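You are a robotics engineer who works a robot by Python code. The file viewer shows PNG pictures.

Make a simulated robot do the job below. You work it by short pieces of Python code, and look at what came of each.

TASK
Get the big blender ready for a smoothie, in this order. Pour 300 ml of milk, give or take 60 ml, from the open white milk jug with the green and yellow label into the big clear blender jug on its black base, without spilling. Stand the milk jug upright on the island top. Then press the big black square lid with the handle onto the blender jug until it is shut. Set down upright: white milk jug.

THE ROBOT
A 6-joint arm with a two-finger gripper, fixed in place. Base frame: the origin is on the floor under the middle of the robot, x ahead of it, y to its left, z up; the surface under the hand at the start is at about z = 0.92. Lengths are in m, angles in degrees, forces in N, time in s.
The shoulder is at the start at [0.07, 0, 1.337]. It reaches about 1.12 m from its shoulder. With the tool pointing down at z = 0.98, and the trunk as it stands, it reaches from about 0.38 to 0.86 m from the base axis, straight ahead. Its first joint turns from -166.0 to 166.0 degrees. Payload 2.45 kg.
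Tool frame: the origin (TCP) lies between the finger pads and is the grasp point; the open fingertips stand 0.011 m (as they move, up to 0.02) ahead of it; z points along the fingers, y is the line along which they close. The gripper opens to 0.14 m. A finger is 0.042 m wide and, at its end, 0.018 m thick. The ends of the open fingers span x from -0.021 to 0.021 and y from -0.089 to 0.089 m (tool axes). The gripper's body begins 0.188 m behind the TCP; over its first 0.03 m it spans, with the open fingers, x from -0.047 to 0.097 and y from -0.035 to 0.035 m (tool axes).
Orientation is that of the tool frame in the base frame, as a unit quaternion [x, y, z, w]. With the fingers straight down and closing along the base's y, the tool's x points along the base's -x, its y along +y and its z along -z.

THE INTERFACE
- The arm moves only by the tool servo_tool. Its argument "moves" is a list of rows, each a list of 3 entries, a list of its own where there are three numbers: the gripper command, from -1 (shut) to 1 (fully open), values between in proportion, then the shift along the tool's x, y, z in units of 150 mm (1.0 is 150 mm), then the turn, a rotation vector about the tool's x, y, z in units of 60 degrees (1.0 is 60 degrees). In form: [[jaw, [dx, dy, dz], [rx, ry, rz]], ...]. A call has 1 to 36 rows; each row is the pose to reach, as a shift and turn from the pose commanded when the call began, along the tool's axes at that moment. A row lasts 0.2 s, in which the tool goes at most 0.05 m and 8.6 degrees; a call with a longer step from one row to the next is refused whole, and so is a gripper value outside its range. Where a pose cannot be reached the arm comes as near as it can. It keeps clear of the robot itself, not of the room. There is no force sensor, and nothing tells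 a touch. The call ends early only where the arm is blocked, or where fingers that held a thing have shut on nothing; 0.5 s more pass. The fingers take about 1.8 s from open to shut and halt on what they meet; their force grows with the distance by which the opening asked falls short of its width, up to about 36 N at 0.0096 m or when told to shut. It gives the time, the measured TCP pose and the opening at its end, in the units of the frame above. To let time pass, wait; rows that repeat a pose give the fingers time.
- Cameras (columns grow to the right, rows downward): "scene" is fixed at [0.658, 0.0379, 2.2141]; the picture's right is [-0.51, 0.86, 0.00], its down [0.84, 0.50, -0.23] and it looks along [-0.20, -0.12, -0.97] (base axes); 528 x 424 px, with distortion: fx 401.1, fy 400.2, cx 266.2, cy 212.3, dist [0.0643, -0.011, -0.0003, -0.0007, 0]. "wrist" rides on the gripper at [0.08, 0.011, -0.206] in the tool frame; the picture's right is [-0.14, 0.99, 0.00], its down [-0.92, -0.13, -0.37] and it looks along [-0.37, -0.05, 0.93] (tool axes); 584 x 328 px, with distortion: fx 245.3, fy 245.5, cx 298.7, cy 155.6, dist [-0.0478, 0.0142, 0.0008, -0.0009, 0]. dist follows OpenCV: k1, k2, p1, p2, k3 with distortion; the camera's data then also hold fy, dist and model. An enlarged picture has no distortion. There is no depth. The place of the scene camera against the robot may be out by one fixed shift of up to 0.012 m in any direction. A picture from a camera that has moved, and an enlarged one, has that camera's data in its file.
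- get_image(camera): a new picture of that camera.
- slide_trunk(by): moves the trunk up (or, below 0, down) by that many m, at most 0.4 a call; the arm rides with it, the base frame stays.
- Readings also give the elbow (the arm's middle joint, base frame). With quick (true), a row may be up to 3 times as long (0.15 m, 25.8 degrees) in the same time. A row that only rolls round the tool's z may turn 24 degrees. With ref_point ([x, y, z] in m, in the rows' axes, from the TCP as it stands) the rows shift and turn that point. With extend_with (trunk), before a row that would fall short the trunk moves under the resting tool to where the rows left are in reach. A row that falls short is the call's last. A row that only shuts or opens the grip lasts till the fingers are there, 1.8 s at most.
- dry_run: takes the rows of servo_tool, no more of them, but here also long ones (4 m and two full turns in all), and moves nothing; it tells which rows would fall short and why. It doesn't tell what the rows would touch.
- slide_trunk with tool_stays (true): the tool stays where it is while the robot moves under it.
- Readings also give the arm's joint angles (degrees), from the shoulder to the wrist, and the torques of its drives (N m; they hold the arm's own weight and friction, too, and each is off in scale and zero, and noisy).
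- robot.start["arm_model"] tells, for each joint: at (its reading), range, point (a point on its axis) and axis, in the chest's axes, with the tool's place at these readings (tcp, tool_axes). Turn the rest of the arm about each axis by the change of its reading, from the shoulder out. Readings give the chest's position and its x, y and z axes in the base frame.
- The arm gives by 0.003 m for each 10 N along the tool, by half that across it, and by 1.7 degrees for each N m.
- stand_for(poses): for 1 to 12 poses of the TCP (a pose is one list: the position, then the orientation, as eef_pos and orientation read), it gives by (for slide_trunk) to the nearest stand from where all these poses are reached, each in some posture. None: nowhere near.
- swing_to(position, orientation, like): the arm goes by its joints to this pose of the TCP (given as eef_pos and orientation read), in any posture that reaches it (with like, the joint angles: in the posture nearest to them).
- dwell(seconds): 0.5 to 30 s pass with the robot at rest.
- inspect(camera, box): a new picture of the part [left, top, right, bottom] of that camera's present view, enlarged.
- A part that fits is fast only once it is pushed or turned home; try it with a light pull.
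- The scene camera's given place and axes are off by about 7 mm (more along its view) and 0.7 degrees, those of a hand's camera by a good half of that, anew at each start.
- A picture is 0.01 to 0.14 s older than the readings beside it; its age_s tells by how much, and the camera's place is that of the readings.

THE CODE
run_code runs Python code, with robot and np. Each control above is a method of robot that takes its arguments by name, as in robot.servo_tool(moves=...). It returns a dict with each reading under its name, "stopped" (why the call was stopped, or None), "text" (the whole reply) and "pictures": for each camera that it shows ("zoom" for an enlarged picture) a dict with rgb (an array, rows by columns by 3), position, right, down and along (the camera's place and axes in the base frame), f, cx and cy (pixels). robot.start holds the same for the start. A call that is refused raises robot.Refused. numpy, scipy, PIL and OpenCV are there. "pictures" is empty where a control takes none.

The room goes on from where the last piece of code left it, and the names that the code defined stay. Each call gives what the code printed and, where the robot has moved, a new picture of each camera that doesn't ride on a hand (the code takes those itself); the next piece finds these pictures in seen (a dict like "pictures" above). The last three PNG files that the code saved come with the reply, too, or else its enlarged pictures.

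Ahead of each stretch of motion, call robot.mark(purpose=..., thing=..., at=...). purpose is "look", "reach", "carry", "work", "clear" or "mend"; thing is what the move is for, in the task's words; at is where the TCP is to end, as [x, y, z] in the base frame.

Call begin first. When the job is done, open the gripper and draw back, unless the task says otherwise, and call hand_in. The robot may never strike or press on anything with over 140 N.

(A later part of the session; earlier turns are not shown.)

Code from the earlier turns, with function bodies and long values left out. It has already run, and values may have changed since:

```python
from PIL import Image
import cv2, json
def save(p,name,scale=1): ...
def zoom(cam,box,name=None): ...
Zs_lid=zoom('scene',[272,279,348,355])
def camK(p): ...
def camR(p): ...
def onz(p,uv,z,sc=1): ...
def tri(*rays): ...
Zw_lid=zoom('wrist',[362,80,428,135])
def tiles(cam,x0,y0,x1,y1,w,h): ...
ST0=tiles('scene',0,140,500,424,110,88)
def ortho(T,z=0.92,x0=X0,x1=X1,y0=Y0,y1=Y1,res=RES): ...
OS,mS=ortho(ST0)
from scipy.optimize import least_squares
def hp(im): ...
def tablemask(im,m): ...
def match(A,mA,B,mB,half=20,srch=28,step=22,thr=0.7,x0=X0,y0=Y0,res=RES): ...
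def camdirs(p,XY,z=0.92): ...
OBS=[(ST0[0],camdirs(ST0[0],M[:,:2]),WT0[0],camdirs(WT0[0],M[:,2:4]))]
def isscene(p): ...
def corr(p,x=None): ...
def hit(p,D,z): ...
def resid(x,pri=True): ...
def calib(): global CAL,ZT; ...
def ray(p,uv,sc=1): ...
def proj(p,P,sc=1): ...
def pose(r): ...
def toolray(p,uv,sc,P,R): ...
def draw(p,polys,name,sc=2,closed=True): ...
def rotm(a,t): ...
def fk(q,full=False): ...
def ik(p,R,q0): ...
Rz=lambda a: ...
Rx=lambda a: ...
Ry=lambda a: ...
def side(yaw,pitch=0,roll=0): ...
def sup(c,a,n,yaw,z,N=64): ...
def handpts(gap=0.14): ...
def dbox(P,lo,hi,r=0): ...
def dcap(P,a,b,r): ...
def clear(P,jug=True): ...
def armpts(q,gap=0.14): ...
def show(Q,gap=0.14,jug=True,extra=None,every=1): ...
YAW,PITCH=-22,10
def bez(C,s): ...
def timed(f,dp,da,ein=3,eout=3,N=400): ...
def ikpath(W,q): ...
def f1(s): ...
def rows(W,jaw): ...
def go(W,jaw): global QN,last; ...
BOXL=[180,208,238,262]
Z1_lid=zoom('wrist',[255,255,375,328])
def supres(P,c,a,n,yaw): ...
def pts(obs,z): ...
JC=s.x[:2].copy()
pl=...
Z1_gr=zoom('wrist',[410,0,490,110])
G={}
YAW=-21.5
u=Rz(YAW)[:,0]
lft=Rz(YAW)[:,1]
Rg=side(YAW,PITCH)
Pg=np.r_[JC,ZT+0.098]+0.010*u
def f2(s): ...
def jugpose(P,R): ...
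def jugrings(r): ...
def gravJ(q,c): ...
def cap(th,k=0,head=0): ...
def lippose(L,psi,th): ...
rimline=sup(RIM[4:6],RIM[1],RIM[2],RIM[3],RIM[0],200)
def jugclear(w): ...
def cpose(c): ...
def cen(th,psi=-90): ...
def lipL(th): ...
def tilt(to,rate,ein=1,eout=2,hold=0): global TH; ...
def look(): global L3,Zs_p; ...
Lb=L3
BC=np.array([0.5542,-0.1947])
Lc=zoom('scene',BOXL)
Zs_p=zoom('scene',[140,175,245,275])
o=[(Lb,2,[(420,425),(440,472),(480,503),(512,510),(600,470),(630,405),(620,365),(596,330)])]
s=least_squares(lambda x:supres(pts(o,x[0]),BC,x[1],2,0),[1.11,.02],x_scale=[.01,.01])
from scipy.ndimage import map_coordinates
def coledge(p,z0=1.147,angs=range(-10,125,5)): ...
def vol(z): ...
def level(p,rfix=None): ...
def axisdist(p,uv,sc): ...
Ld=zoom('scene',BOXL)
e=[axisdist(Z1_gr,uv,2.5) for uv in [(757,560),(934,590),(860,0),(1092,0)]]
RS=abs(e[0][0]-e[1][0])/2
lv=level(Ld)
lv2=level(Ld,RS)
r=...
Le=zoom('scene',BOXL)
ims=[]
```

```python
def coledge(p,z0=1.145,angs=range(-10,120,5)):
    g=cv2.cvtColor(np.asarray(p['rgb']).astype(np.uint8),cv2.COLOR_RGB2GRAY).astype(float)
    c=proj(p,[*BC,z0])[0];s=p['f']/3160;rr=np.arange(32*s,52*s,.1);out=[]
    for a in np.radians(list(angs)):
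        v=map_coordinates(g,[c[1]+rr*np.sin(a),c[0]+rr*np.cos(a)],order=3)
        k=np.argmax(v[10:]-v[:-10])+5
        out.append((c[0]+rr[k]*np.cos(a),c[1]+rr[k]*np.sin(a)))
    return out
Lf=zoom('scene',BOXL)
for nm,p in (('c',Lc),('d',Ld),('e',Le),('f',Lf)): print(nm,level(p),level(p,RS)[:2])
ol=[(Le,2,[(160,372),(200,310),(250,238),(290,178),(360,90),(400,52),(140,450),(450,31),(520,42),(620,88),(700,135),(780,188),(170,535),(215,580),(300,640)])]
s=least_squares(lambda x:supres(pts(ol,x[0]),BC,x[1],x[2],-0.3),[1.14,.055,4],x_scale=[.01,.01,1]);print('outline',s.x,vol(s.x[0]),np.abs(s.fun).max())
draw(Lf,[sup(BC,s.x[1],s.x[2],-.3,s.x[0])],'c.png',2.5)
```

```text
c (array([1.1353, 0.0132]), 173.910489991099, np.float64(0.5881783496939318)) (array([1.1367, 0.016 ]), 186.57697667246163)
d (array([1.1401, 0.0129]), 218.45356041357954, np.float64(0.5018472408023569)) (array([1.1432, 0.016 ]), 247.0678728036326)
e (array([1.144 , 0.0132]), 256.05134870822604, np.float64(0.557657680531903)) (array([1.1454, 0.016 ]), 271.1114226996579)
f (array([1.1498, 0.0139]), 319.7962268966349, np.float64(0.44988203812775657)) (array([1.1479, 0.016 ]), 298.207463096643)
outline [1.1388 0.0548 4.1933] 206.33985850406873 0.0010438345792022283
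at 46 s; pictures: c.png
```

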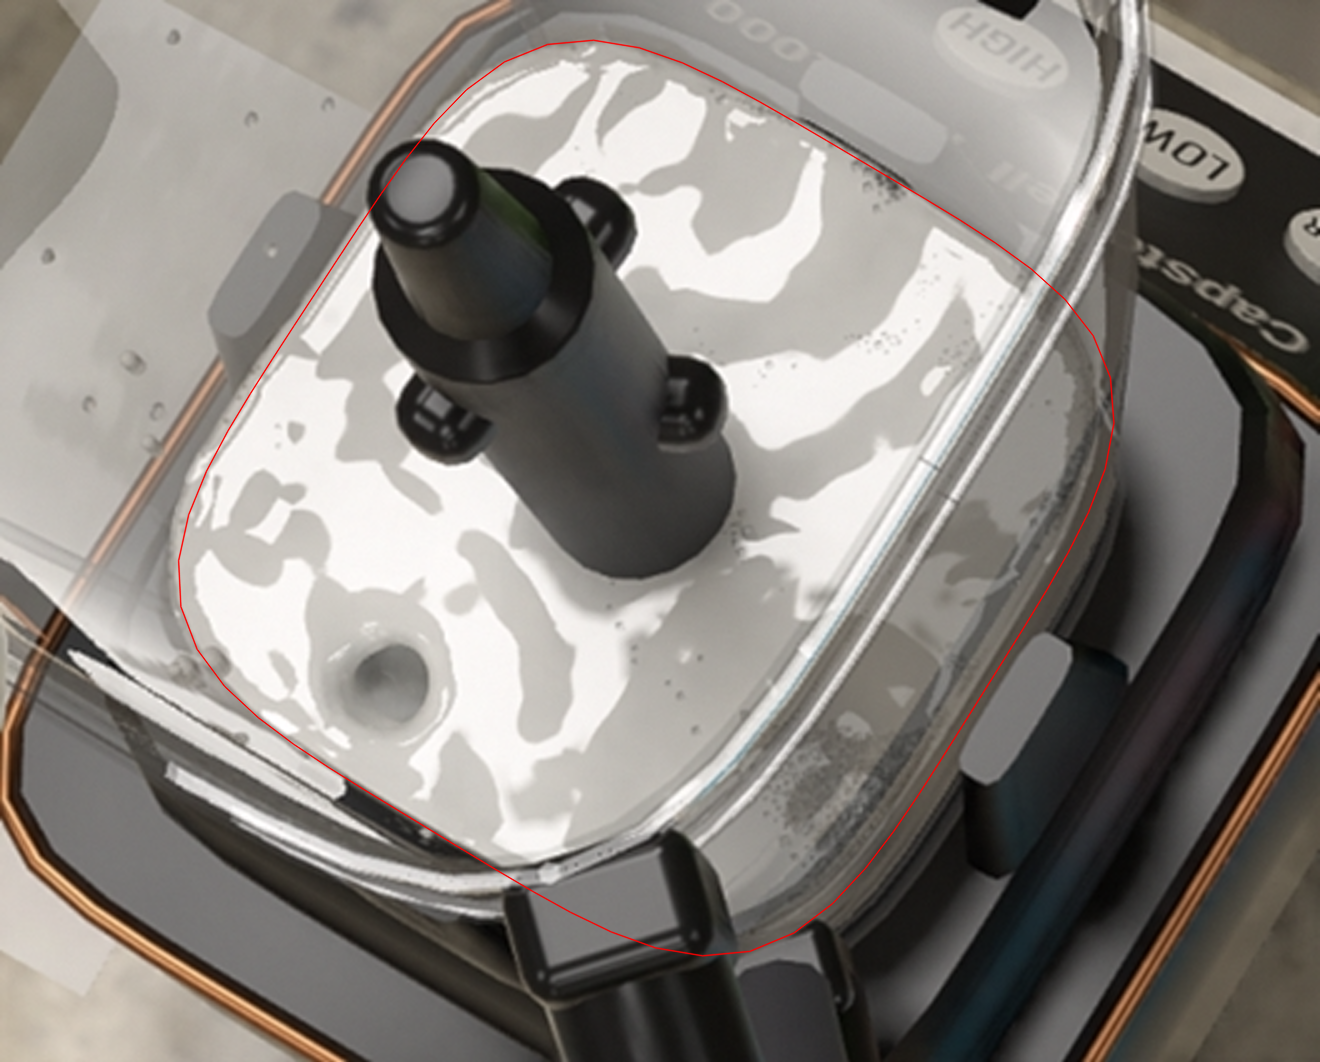

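```python
C4=[[*cen(62),-90,62],[.765,-.227,1.365,-90,10],[.775,-.08,1.35,-80,0],[.75,-.036,1.22,-30,0],[*JC,ZT+.158,YAW,0]]
SB=0.62
def fback(s):
    if s<0.2:
        th=86+(62-86)*s/0.2;return lippose(lipL(th),-90,th)
    return cpose(bez(C4,(s-0.2)/0.8*SB))
Wd=timed(fback,0.032,6.5,2,3,150)
cl=np.min([jugclear(w) for w in Wd],0);print(len(Wd),cl,bez(C4,SB))
assert cl.min()>0.012
robot.mark(purpose='carry',thing='white milk jug',at=Pg.tolist())
r=go(Wd,-1)
W6p=robot.get_image(camera='wrist')['pictures']['wrist'];draw(W6p,jugrings(r),'a.png',2)
Lg=zoom('scene',BOXL);print(level(Lg),level(Lg,RS));save(Lg,'c.png',2)
```

```text
19 [0.0166 0.0429 0.0246] [  0.7592  -0.0806   1.2654 -54.8123   2.6536]
time: 50.5 | eef_pos: [0.7646, -0.0891, 1.2655] | orientation: [0.671, -0.368, 0.579, 0.28] | finger_gap: 0.1045 | joint angles: [-18.2, 40.6, 0.0, 107.6, -99.6, 72.5, -28.8] | joint torques: [-0.08, -32.13, 1.74, -9.15, -1.59, 3.51, 0.03] |  stopped: None chest [0.0403, -0.0001, 1.3365] []
  err mm [-0.3646 -0.2942  0.1284] deg [ 0.0747 -0.2364 -0.2468]
(array([1.1445, 0.0132]), 261.38129070672625, np.float64(0.5029133782050235)) (array([1.1458, 0.016 ]), 275.5091109675521, np.float64(0.4704806350408798))
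at 50 s; pictures: scene, a.png, c.png
```

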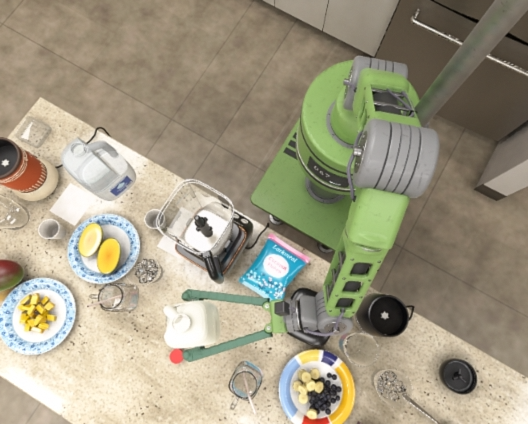

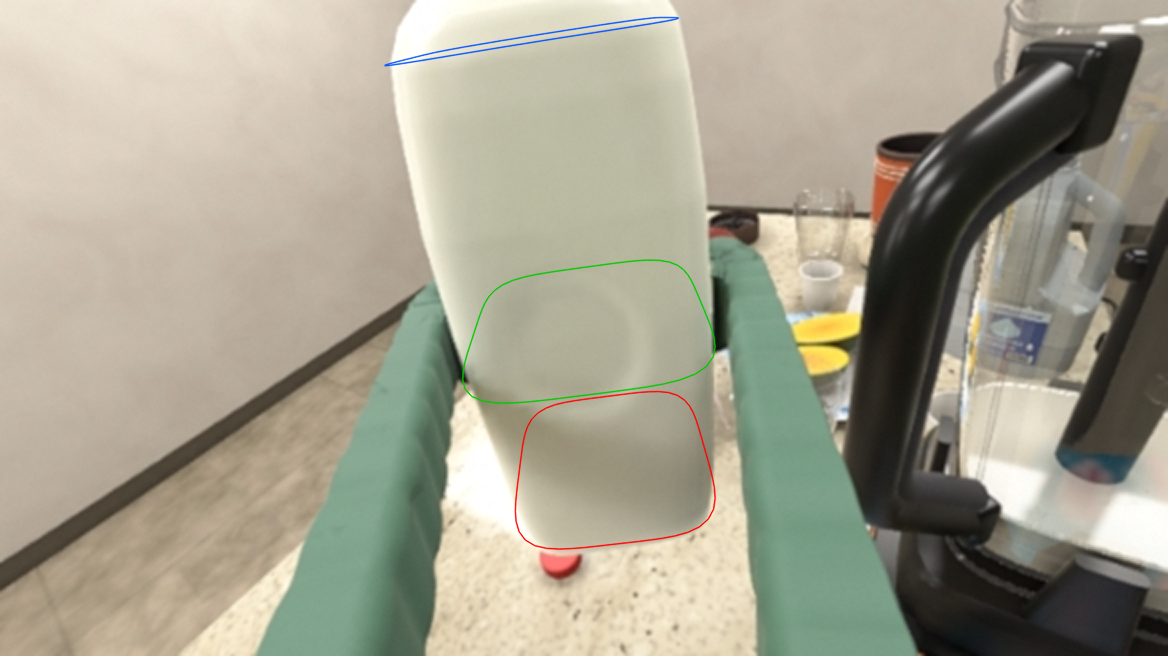

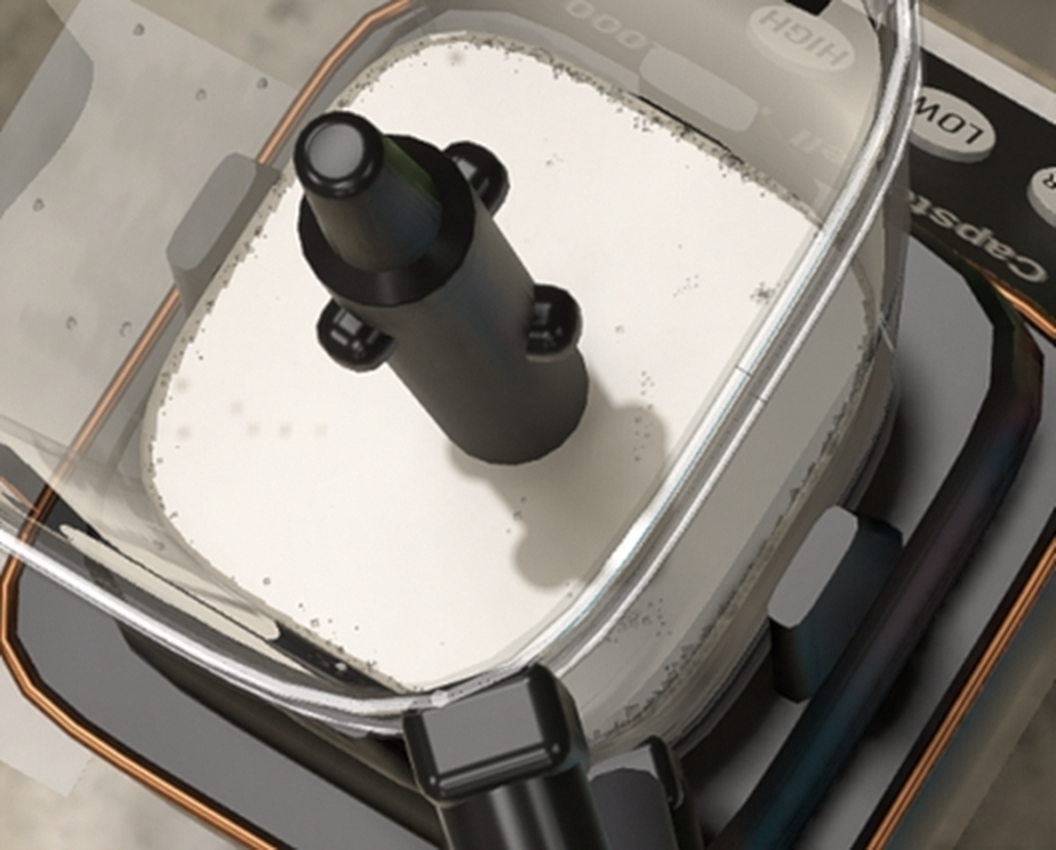

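```python
Z6=zoom('wrist',[462,175,584,310]);Z6b=zoom('wrist',[470,180,580,250])
tabs=[np.array([[.5543,-.1333,1.1481]])]
draw(Z6,[sup(BC,.0535,4.2,-.3,1.1435),sup(BC,.0542,4.2,-.3,1.1485),sup(BC,RS,2,0,1.1435),sup(BC,RS,2,0,1.1485)]+tabs+[np.array([G[500][0]]),np.array([G[250][0]])],'a.png',3)
save(Z6b,'b.png',2.5)
Z6c=zoom('wrist',[490,0,584,85]);draw(Z6c,[rimline[(proj(Z6c,rimline)[:,0]<900)]],'c.png',2.5,False)
```

```text
at 50 s; pictures: a.png, b.png, c.png
```

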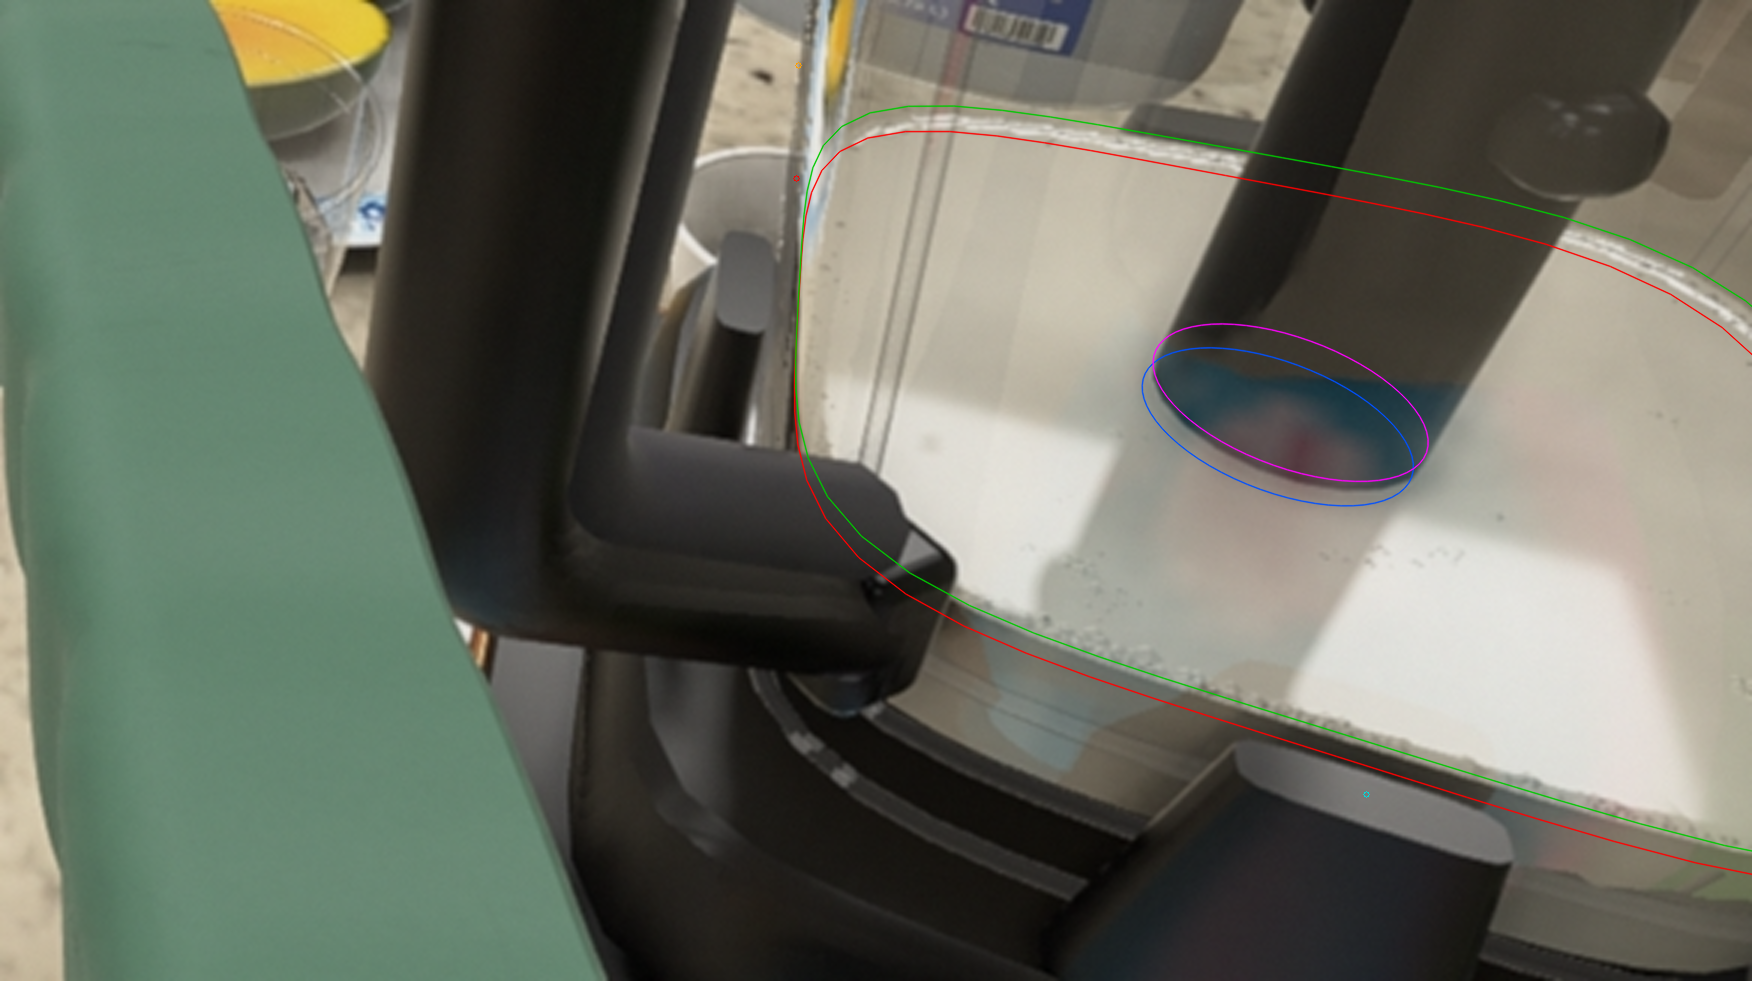

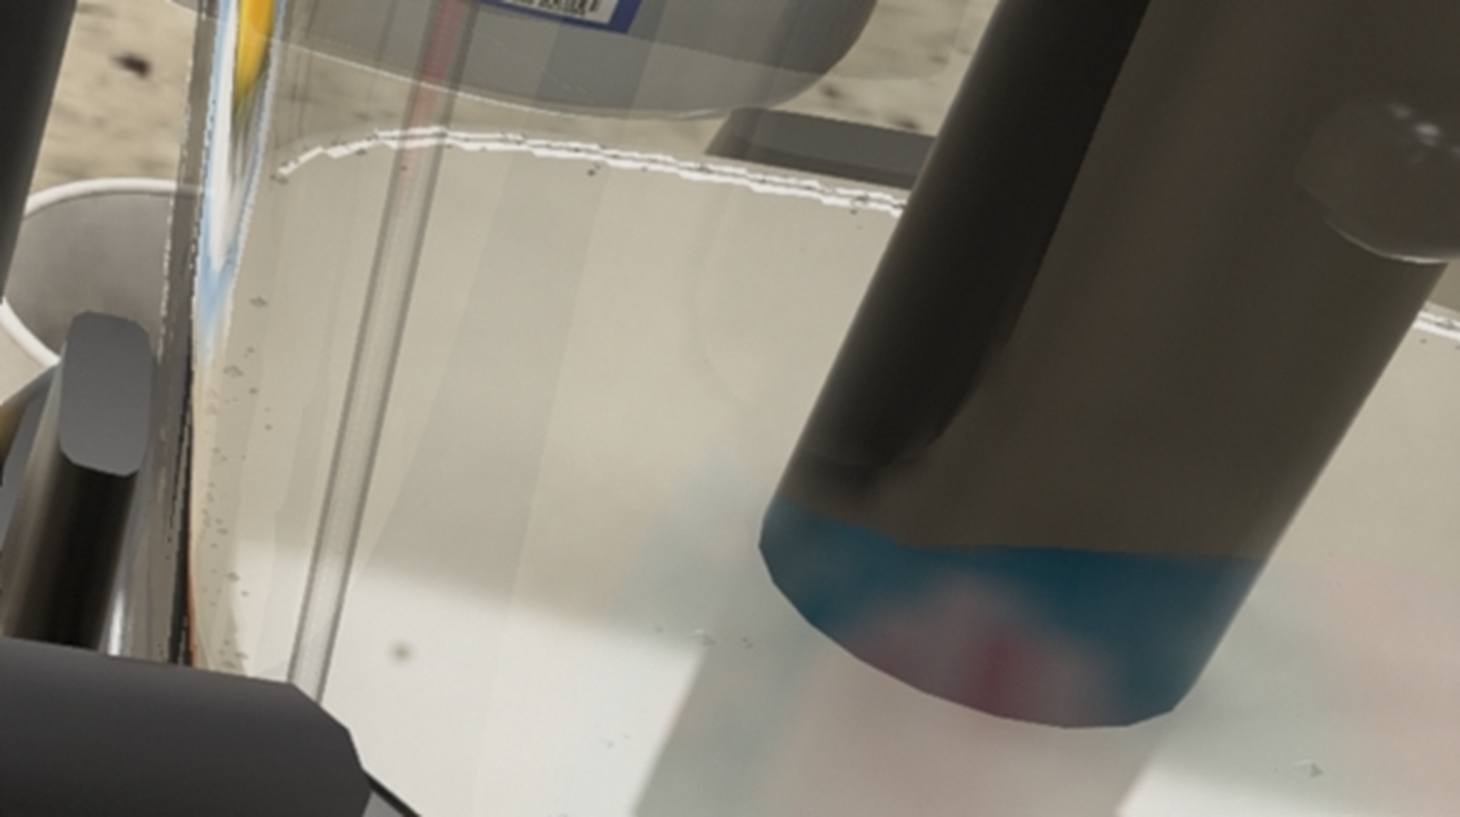

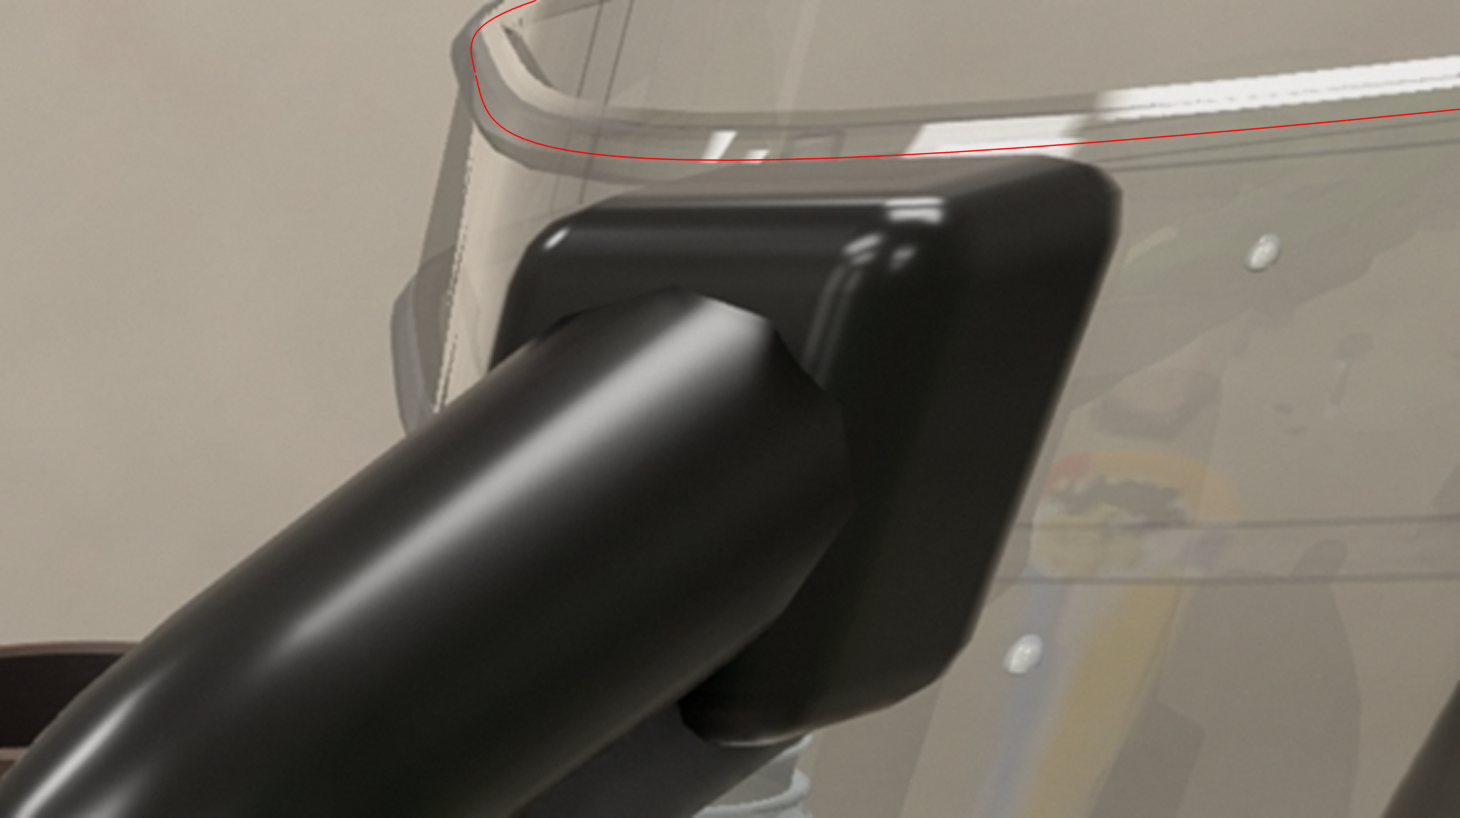

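```python
c0=bez(C4,SB)
C5=[c0,[.752,-.048,1.19,-33,0],[*(JC+[.002,0]),1.13,YAW,0],[*JC,1.08,YAW,0],[*JC,ZT+.098-.001,YAW,0]]
We=timed(lambda s:cpose(bez(C5,s)),0.032,6.5,1,6)
cl=np.array([jugclear(w) for w in We]);print(len(We),cl[:,2],[round(w[0][2],4) for w in We])
robot.mark(purpose='carry',thing='white milk jug',at=We[-1][0].tolist())
r=go(We,-1)
W7p=robot.get_image(camera='wrist')['pictures']['wrist'];draw(W7p,pl,'a.png',2)
save(Z1_lid,'b.png',2)
```

```text
13 [0.0254 0.0243 0.0232 0.0225 0.0222 0.0215 0.0214 0.0302 0.0294 0.0261 0.014  0.0074 0.0063] [np.float64(1.2556), np.float64(1.2353), np.float64(1.2137), np.float64(1.1905), np.float64(1.1652), np.float64(1.1377), np.float64(1.1086), np.float64(1.0831), np.float64(1.0618), np.float64(1.0447), np.float64(1.0318), np.float64(1.0233), np.float64(1.019)]
time: 53.4 | eef_pos: [0.7541, -0.0397, 1.0197] | orientation: [0.753, -0.144, 0.63, 0.121] | finger_gap: 0.1045 | joint angles: [-11.1, 67.1, 0.0, 118.9, -147.8, 85.1, 3.3] | joint torques: [0.28, -32.63, 1.84, -2.08, 0.4, 3.64, 0.01] |  stopped: None chest [0.0399, -0.0004, 1.3365] []
  err mm [ 0.6176 -0.0027  0.687 ] deg [ 0.0155  0.1617 -0.1903]
at 53 s; pictures: scene, a.png, b.png
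```

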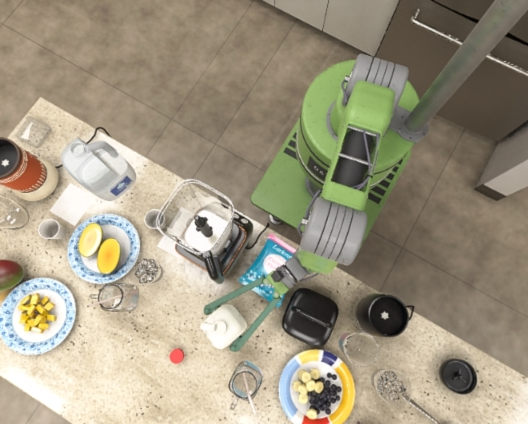

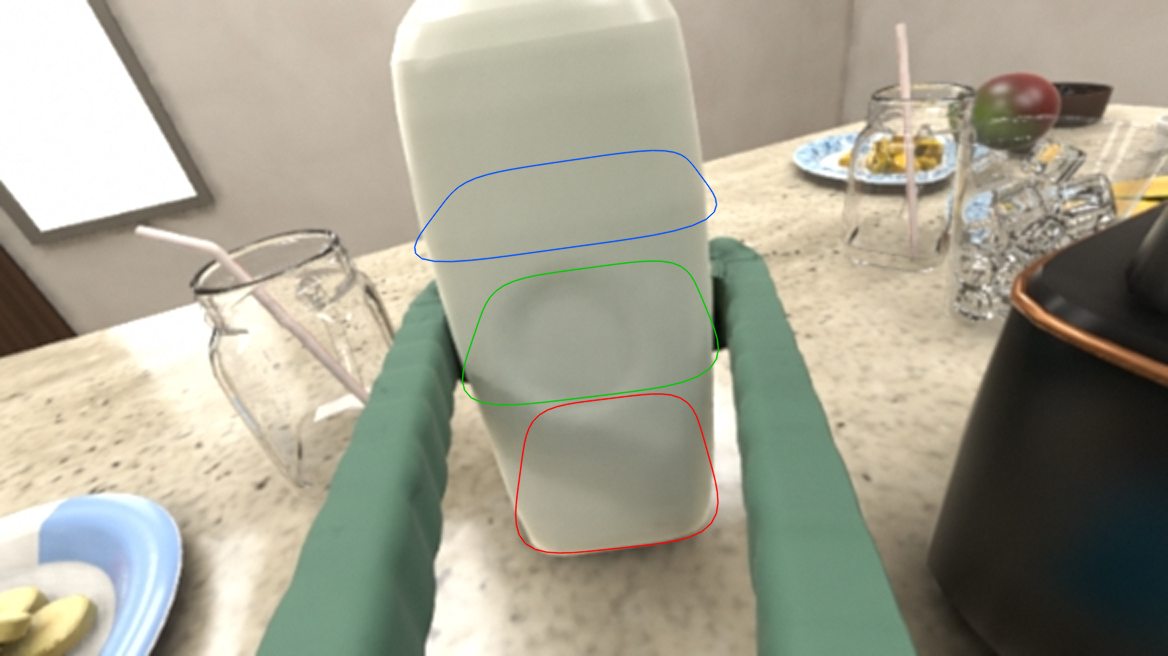

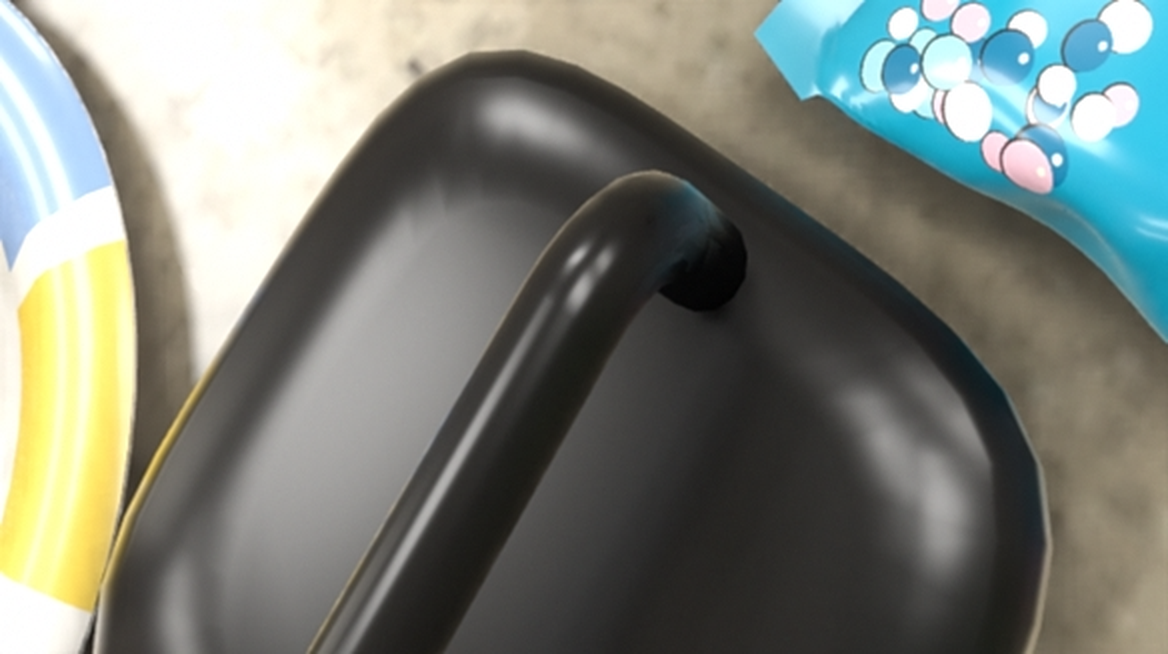

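```python
lo=[(Zs_lid,2,[(450,97),(405,106),(365,133),(335,172),(295,250),(255,340),(222,425),(209,490),(217,545),(245,590),(300,632),(400,682),(500,728),(570,754),(620,761),(665,751),(700,722),(730,675),(770,590),(810,490),(838,410),(848,350),(840,305),(815,263),(770,227),(700,192),(600,145),(520,112)]),
(Z1_lid,2,[(500,49),(465,55),(410,88),(370,130),(300,225),(230,340),(160,455),(115,540),(570,62),(620,88),(720,155),(850,248),(950,328),(1005,392),(1042,470),(1051,550)]),
(Zw_lid,2,[(276,275),(292,220),(330,178),(380,150),(500,115),(620,86),(690,82),(750,100),(785,135),(803,190),(283,370),(298,480),(820,470),(795,525)])]
s=least_squares(lambda x:supres(pts(lo,x[0]),x[4:6],x[1],x[2],x[3]),[.95,.075,4,6,.6,.17],x_scale=[.01,.01,1,5,.01,.01]);print('lid',s.x,np.abs(s.fun).max(),s.fun.std());LID=s.x
bo=[(Zs_lid,2,[(450,342),(650,442),(400,399),(600,496),(680,533)]),(Z1_lid,2,[(500,325),(400,490),(315,640),(600,365),(520,505),(450,640)]),(Zw_lid,2,[(550,402),(700,366),(600,457),(750,419)])]
def linedist(x,obs):
    c=np.array([*LID[4:6],x[0]])+x[3]*Rz(x[2])[:,0];d=Rz(x[2])[:,1];out=[]
    for p,sc,L in obs:
        for uv in L:
            o,v=ray(p,uv,sc);n=np.cross(v,d);n/=np.linalg.norm(n);out.append(abs((c-o)@n)-x[1])
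    return np.array(out)
s=least_squares(linedist,[.995,.009,6,0],args=(bo,),x_scale=[.01,.01,5,.01]);print('bar',s.x,np.abs(s.fun).max());BAR=s.x
print('foot',tri(ray(Z1_lid,(703,268),2),ray(Zw_lid,(378,425),2)))
```

```text
lid [0.949  0.0764 4.1212 6.0328 0.5985 0.1686] 0.002188564559650552 0.0008578788110180277
bar [1.0064 0.0088 5.4953 0.0015] 0.0008637321499528668
foot (array([0.6027, 0.1116, 0.9653]), [0.0009, 0.0009])
at 53 s; pictures: none, as the robot has not moved
```

```python
LC=np.array([0.5995,0.1686]);LY=5.8
Pr=Pg-[0,0,.0025]
C6=[[*Pr,YAW,PITCH,0],[*(Pr-0.11*u+[0,0,.012]),YAW,PITCH,0],[*(Pr-0.15*u+0.01*lft+[0,0,.06]),-30,16,0],[.605,.10,1.17,-58,50,0],[*LC,1.16,-80,88,0],[*LC,1.075,LY-90,90,0]]
def f6(s):
    c=bez(C6,s);return c[:3],side(*c[3:])
Wf=timed(f6,0.038,7.5,3,2);Qf=ikpath(Wf,QN);show(Qf,jug=False)
print([round(clear(armpts(q)[0])['jug'],3) for q in Qf])
```

```text
0 [ -12.   67.  120. -147.   86.    4.] [ 0.745 -0.036  1.019] [ 0.92 -0.36 -0.17] lid 0.004 fa 0.045 step 0 0
1 [ -13.   67.  122. -146.   87.    5.] [ 0.728 -0.029  1.022] [ 0.91 -0.36 -0.18] lid 0.007 fa 0.053 step 0.018 0.3
2 [ -17.   65.  126. -142.   88.    7.] [ 0.704 -0.018  1.029] [ 0.91 -0.38 -0.19] lid 0.006 fa 0.068 step 0.028 1.3
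3 [ -22.   61.  130. -134.   84.    8.] [ 0.676 -0.002  1.043] [ 0.88 -0.42 -0.24] base 0.017 fa 0.088 step 0.036 3.8
4 [ -27.   55.  132. -125.   76.    6.] [0.655 0.015 1.06 ] [ 0.83 -0.47 -0.31] base 0.027 fa 0.064 step 0.031 5.9
5 [ -31.   48.  131. -115.   67.   -0.] [0.641 0.03  1.075] [ 0.76 -0.51 -0.39] lid 0.043 fa 0.047 step 0.026 6.7
6 [ -33.   43.  129. -105.   59.   -9.] [0.632 0.044 1.089] [ 0.69 -0.54 -0.48] lid 0.053 fa 0.055 step 0.022 7.0
7 [-33.  38. 126. -93.  54. -19.] [0.625 0.058 1.101] [ 0.61 -0.56 -0.56] tall 0.051 fa 0.08 step 0.019 7.1
8 [-33.  35. 122. -80.  50. -30.] [0.619 0.071 1.111] [ 0.52 -0.56 -0.64] tall 0.06 fa 0.111 step 0.017 7.2
9 [-33.  33. 118. -68.  49. -40.] [0.615 0.084 1.119] [ 0.44 -0.55 -0.71] tall 0.075 fa 0.143 step 0.016 7.2
10 [-31.  32. 114. -57.  49. -49.] [0.611 0.096 1.126] [ 0.35 -0.52 -0.78] tall 0.083 fa 0.171 step 0.014 7.2
11 [-30.  31. 110. -46.  49. -56.] [0.608 0.108 1.131] [ 0.27 -0.47 -0.84] tall 0.083 fa 0.195 step 0.013 7.2
12 [-28.  31. 107. -37.  50. -62.] [0.606 0.12  1.133] [ 0.2  -0.41 -0.89] tall 0.081 fa 0.214 step 0.012 7.2
13 [-26.  31. 104. -28.  50. -67.] [0.604 0.131 1.134] [ 0.13 -0.34 -0.93] tall 0.079 fa 0.229 step 0.012 7.2
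14 [-24.  31. 103. -20.  50. -70.] [0.602 0.143 1.131] [ 0.08 -0.25 -0.96] tall 0.075 fa 0.238 step 0.012 7.2
15 [-21.  31. 102. -12.  49. -74.] [0.601 0.153 1.123] [ 0.04 -0.16 -0.99] tall 0.072 fa 0.242 step 0.013 7.2
16 [-19.  32. 102.  -5.  46. -77.] [0.6   0.163 1.107] [ 0.01 -0.06 -1.  ] tall 0.071 fa 0.232 step 0.019 7.1
17 [-18.  34. 103.  -1.  43. -78.] [0.6   0.168 1.087] [ 0.   -0.01 -1.  ] lid 0.062 fa 0.214 step 0.021 3.9
18 [-18.  35. 104.  -0.  42. -78.] [0.6   0.169 1.075] [ 0. -0. -1.] lid 0.05 fa 0.208 step 0.012 1.0
[np.float64(0.006), np.float64(0.011), np.float64(0.017), np.float64(0.028), np.float64(0.046), np.float64(0.059), np.float64(0.069), np.float64(0.078), np.float64(0.085), np.float64(0.093), np.float64(0.099), np.float64(0.106), np.float64(0.113), np.float64(0.12), np.float64(0.127), np.float64(0.132), np.float64(0.137), np.float64(0.135), np.float64(0.125)]
at 53 s; pictures: none, as the robot has not moved
```

```python
robot.mark(purpose='clear',thing='white milk jug',at=Wf[3][0].tolist())
r=go([(Pr,Rg),(Pr,Rg)],[-1,1])
assert r['finger_gap']>0.135
robot.mark(purpose='reach',thing='big black square lid',at=[*LC,1.005])
r=go(Wf,np.interp(np.arange(len(Wf)),[5,16],[1,-0.2]))
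W8p=robot.get_image(camera='wrist')['pictures']['wrist']
def lidpolys(c,yaw,dz=0): return [sup(c,.0764,4.12,yaw,.949+dz),np.array([np.r_[c,1.0064+dz]+Rz(yaw)@[a,b,0] for a,b in [(.0088,.06),(.0088,-.06),(-.0088,-.06),(-.0088,.06)]])]
draw(W8p,lidpolys(LC,LY),'a.png',2)
Z8=zoom('wrist',[215,85,375,250]);draw(Z8,lidpolys(LC,LY),'b.png',2.5)
draw(zoom('scene',[185,285,265,365]),pl,'c.png',1)
```

```text
time: 55.5 | eef_pos: [0.7552, -0.0385, 1.0174] | orientation: [0.753, -0.144, 0.63, 0.121] | finger_gap: 0.1397 | joint angles: [-11.0, 67.6, 0.0, 118.6, -147.8, 85.2, 3.3] | joint torques: [0.23, -28.32, 1.98, -0.2, 0.25, 1.61, 0.06] |  stopped: None chest [0.0397, -0.0002, 1.3374] []
  err mm [ 1.7176  1.1973 -0.113 ] deg [ 0.0155  0.1617 -0.1903]
time: 59.8 | eef_pos: [0.5996, 0.1683, 1.0747] | orientation: [0.743, -0.669, 0.0, 0.003] | finger_gap: 0.0557 | joint angles: [-17.7, 35.1, 0.0, 103.1, -0.3, 42.0, -78.0] | joint torques: [0.38, -26.19, 1.6, -6.82, 0.22, -0.05, -0.02] |  stopped: None chest [0.0396, -0.0004, 1.3374] []
  err mm [ 0.1 -0.3 -0.3] deg [-0.2551  0.2305  0.2   ]
at 60 s; pictures: scene, a.png, b.png, c.png
```

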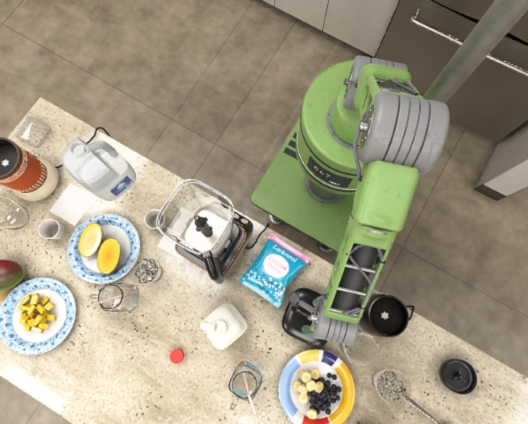

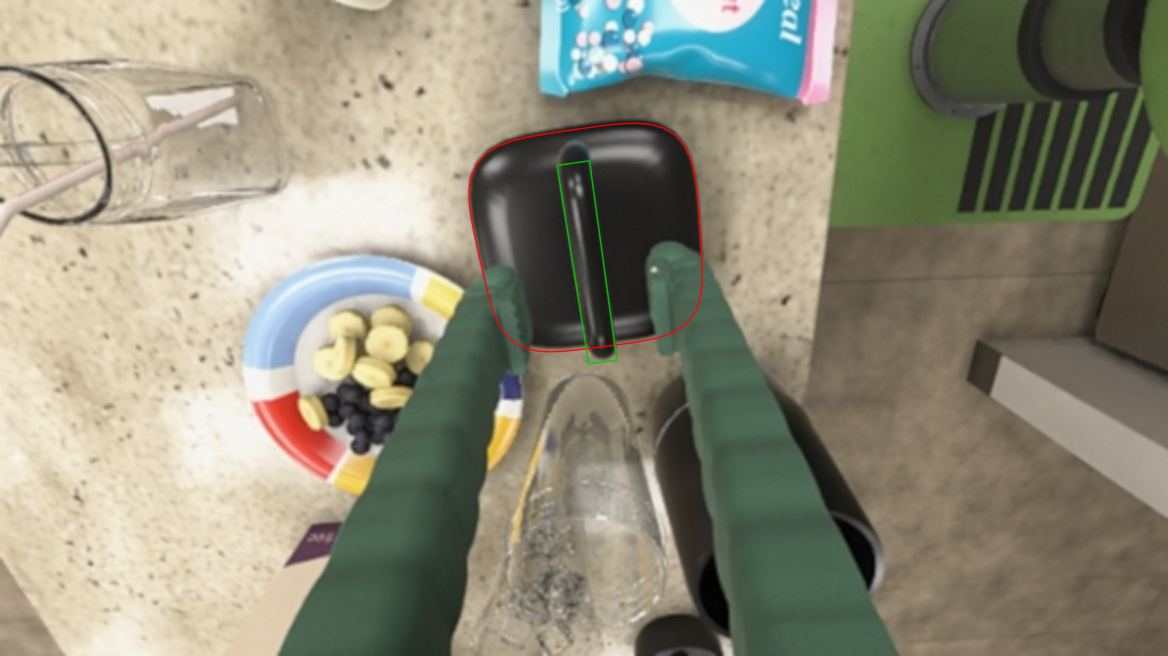

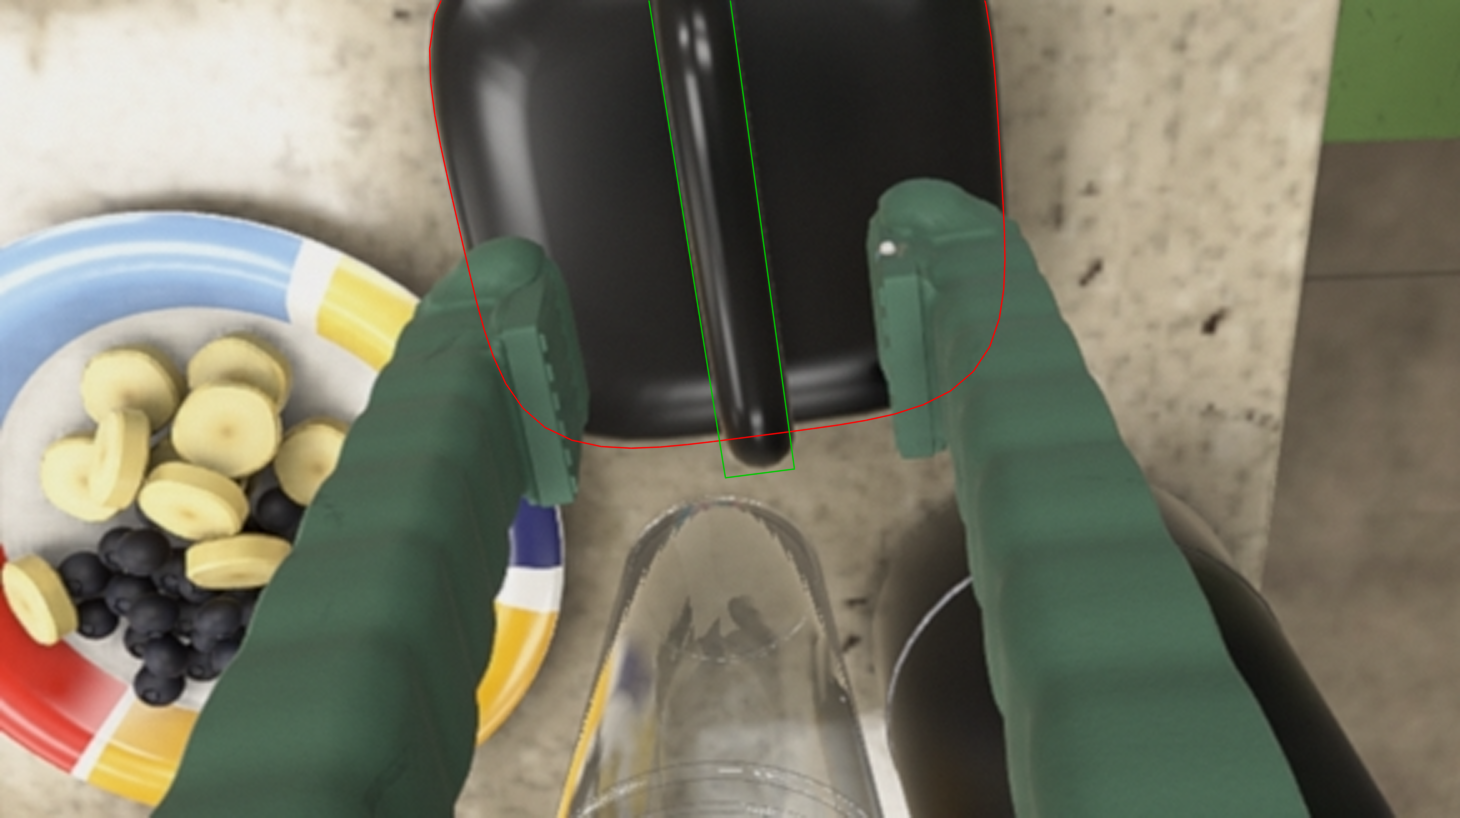

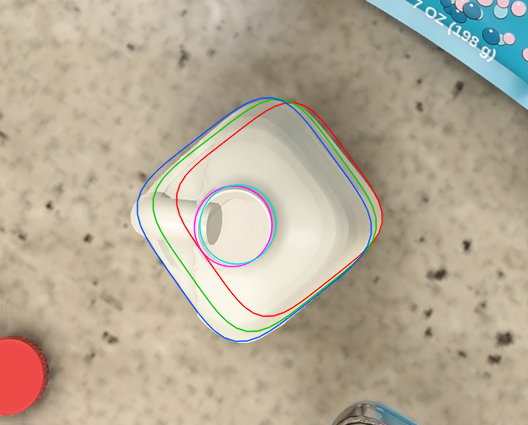

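```python
Z8=zoom('wrist',[225,50,365,190])
WT8=[zoom('wrist',[60,0,290,130]),zoom('wrist',[300,30,440,200])]
LC=np.array([0.5993,0.1680]);RL=side(LY-90,90)
robot.mark(purpose='reach',thing='big black square lid',at=[*LC,1.004])
zs=[1.063,1.044,1.025,1.011,1.004,1.004]
r=go([(np.r_[LC,z],RL) for z in zs],[-.2]*5+[-1]);r_lg=r
Z9=zoom('wrist',[210,55,385,240]);draw(Z9,lidpolys(LC,LY),'b.png',2.5)
OW8,mW8=ortho(WT8)
M8=match(OS,mS,OW8,mW8,half=14,step=8,thr=0.65);print(len(M8))
OBS.append((ST0[0],camdirs(ST0[0],M8[:,:2]),WT8[0],camdirs(WT8[0],M8[:,2:4])))
print('resid mm',[(np.median(r_.reshape(-1,2),0)*0.6) for r_ in resid(CAL,False)])
Zs_rim=zoom('scene',[148,172,248,272]);draw(Zs_rim,[rimline],'c.png',2.5)
```

```text
time: 62.3 | eef_pos: [0.5988, 0.1677, 1.0044] | orientation: [0.743, -0.669, 0.002, 0.0] | finger_gap: 0.0141 | joint angles: [-17.7, 41.8, 0.0, 104.2, -0.3, 33.9, -78.1] | joint torques: [0.31, -27.14, 1.9, -6.73, 0.25, -0.12, -0.02] |  stopped: None chest [0.0396, -0.0003, 1.3374] []
  err mm [-0.5 -0.3  0.4] deg [-0.1537 -0.1701  0.2   ]
396
resid mm [array([-0.0015,  0.0056]), array([ 0.0027, -0.0064]), array([-0.5202,  2.5119])]
at 62 s; pictures: scene, b.png, c.png
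```

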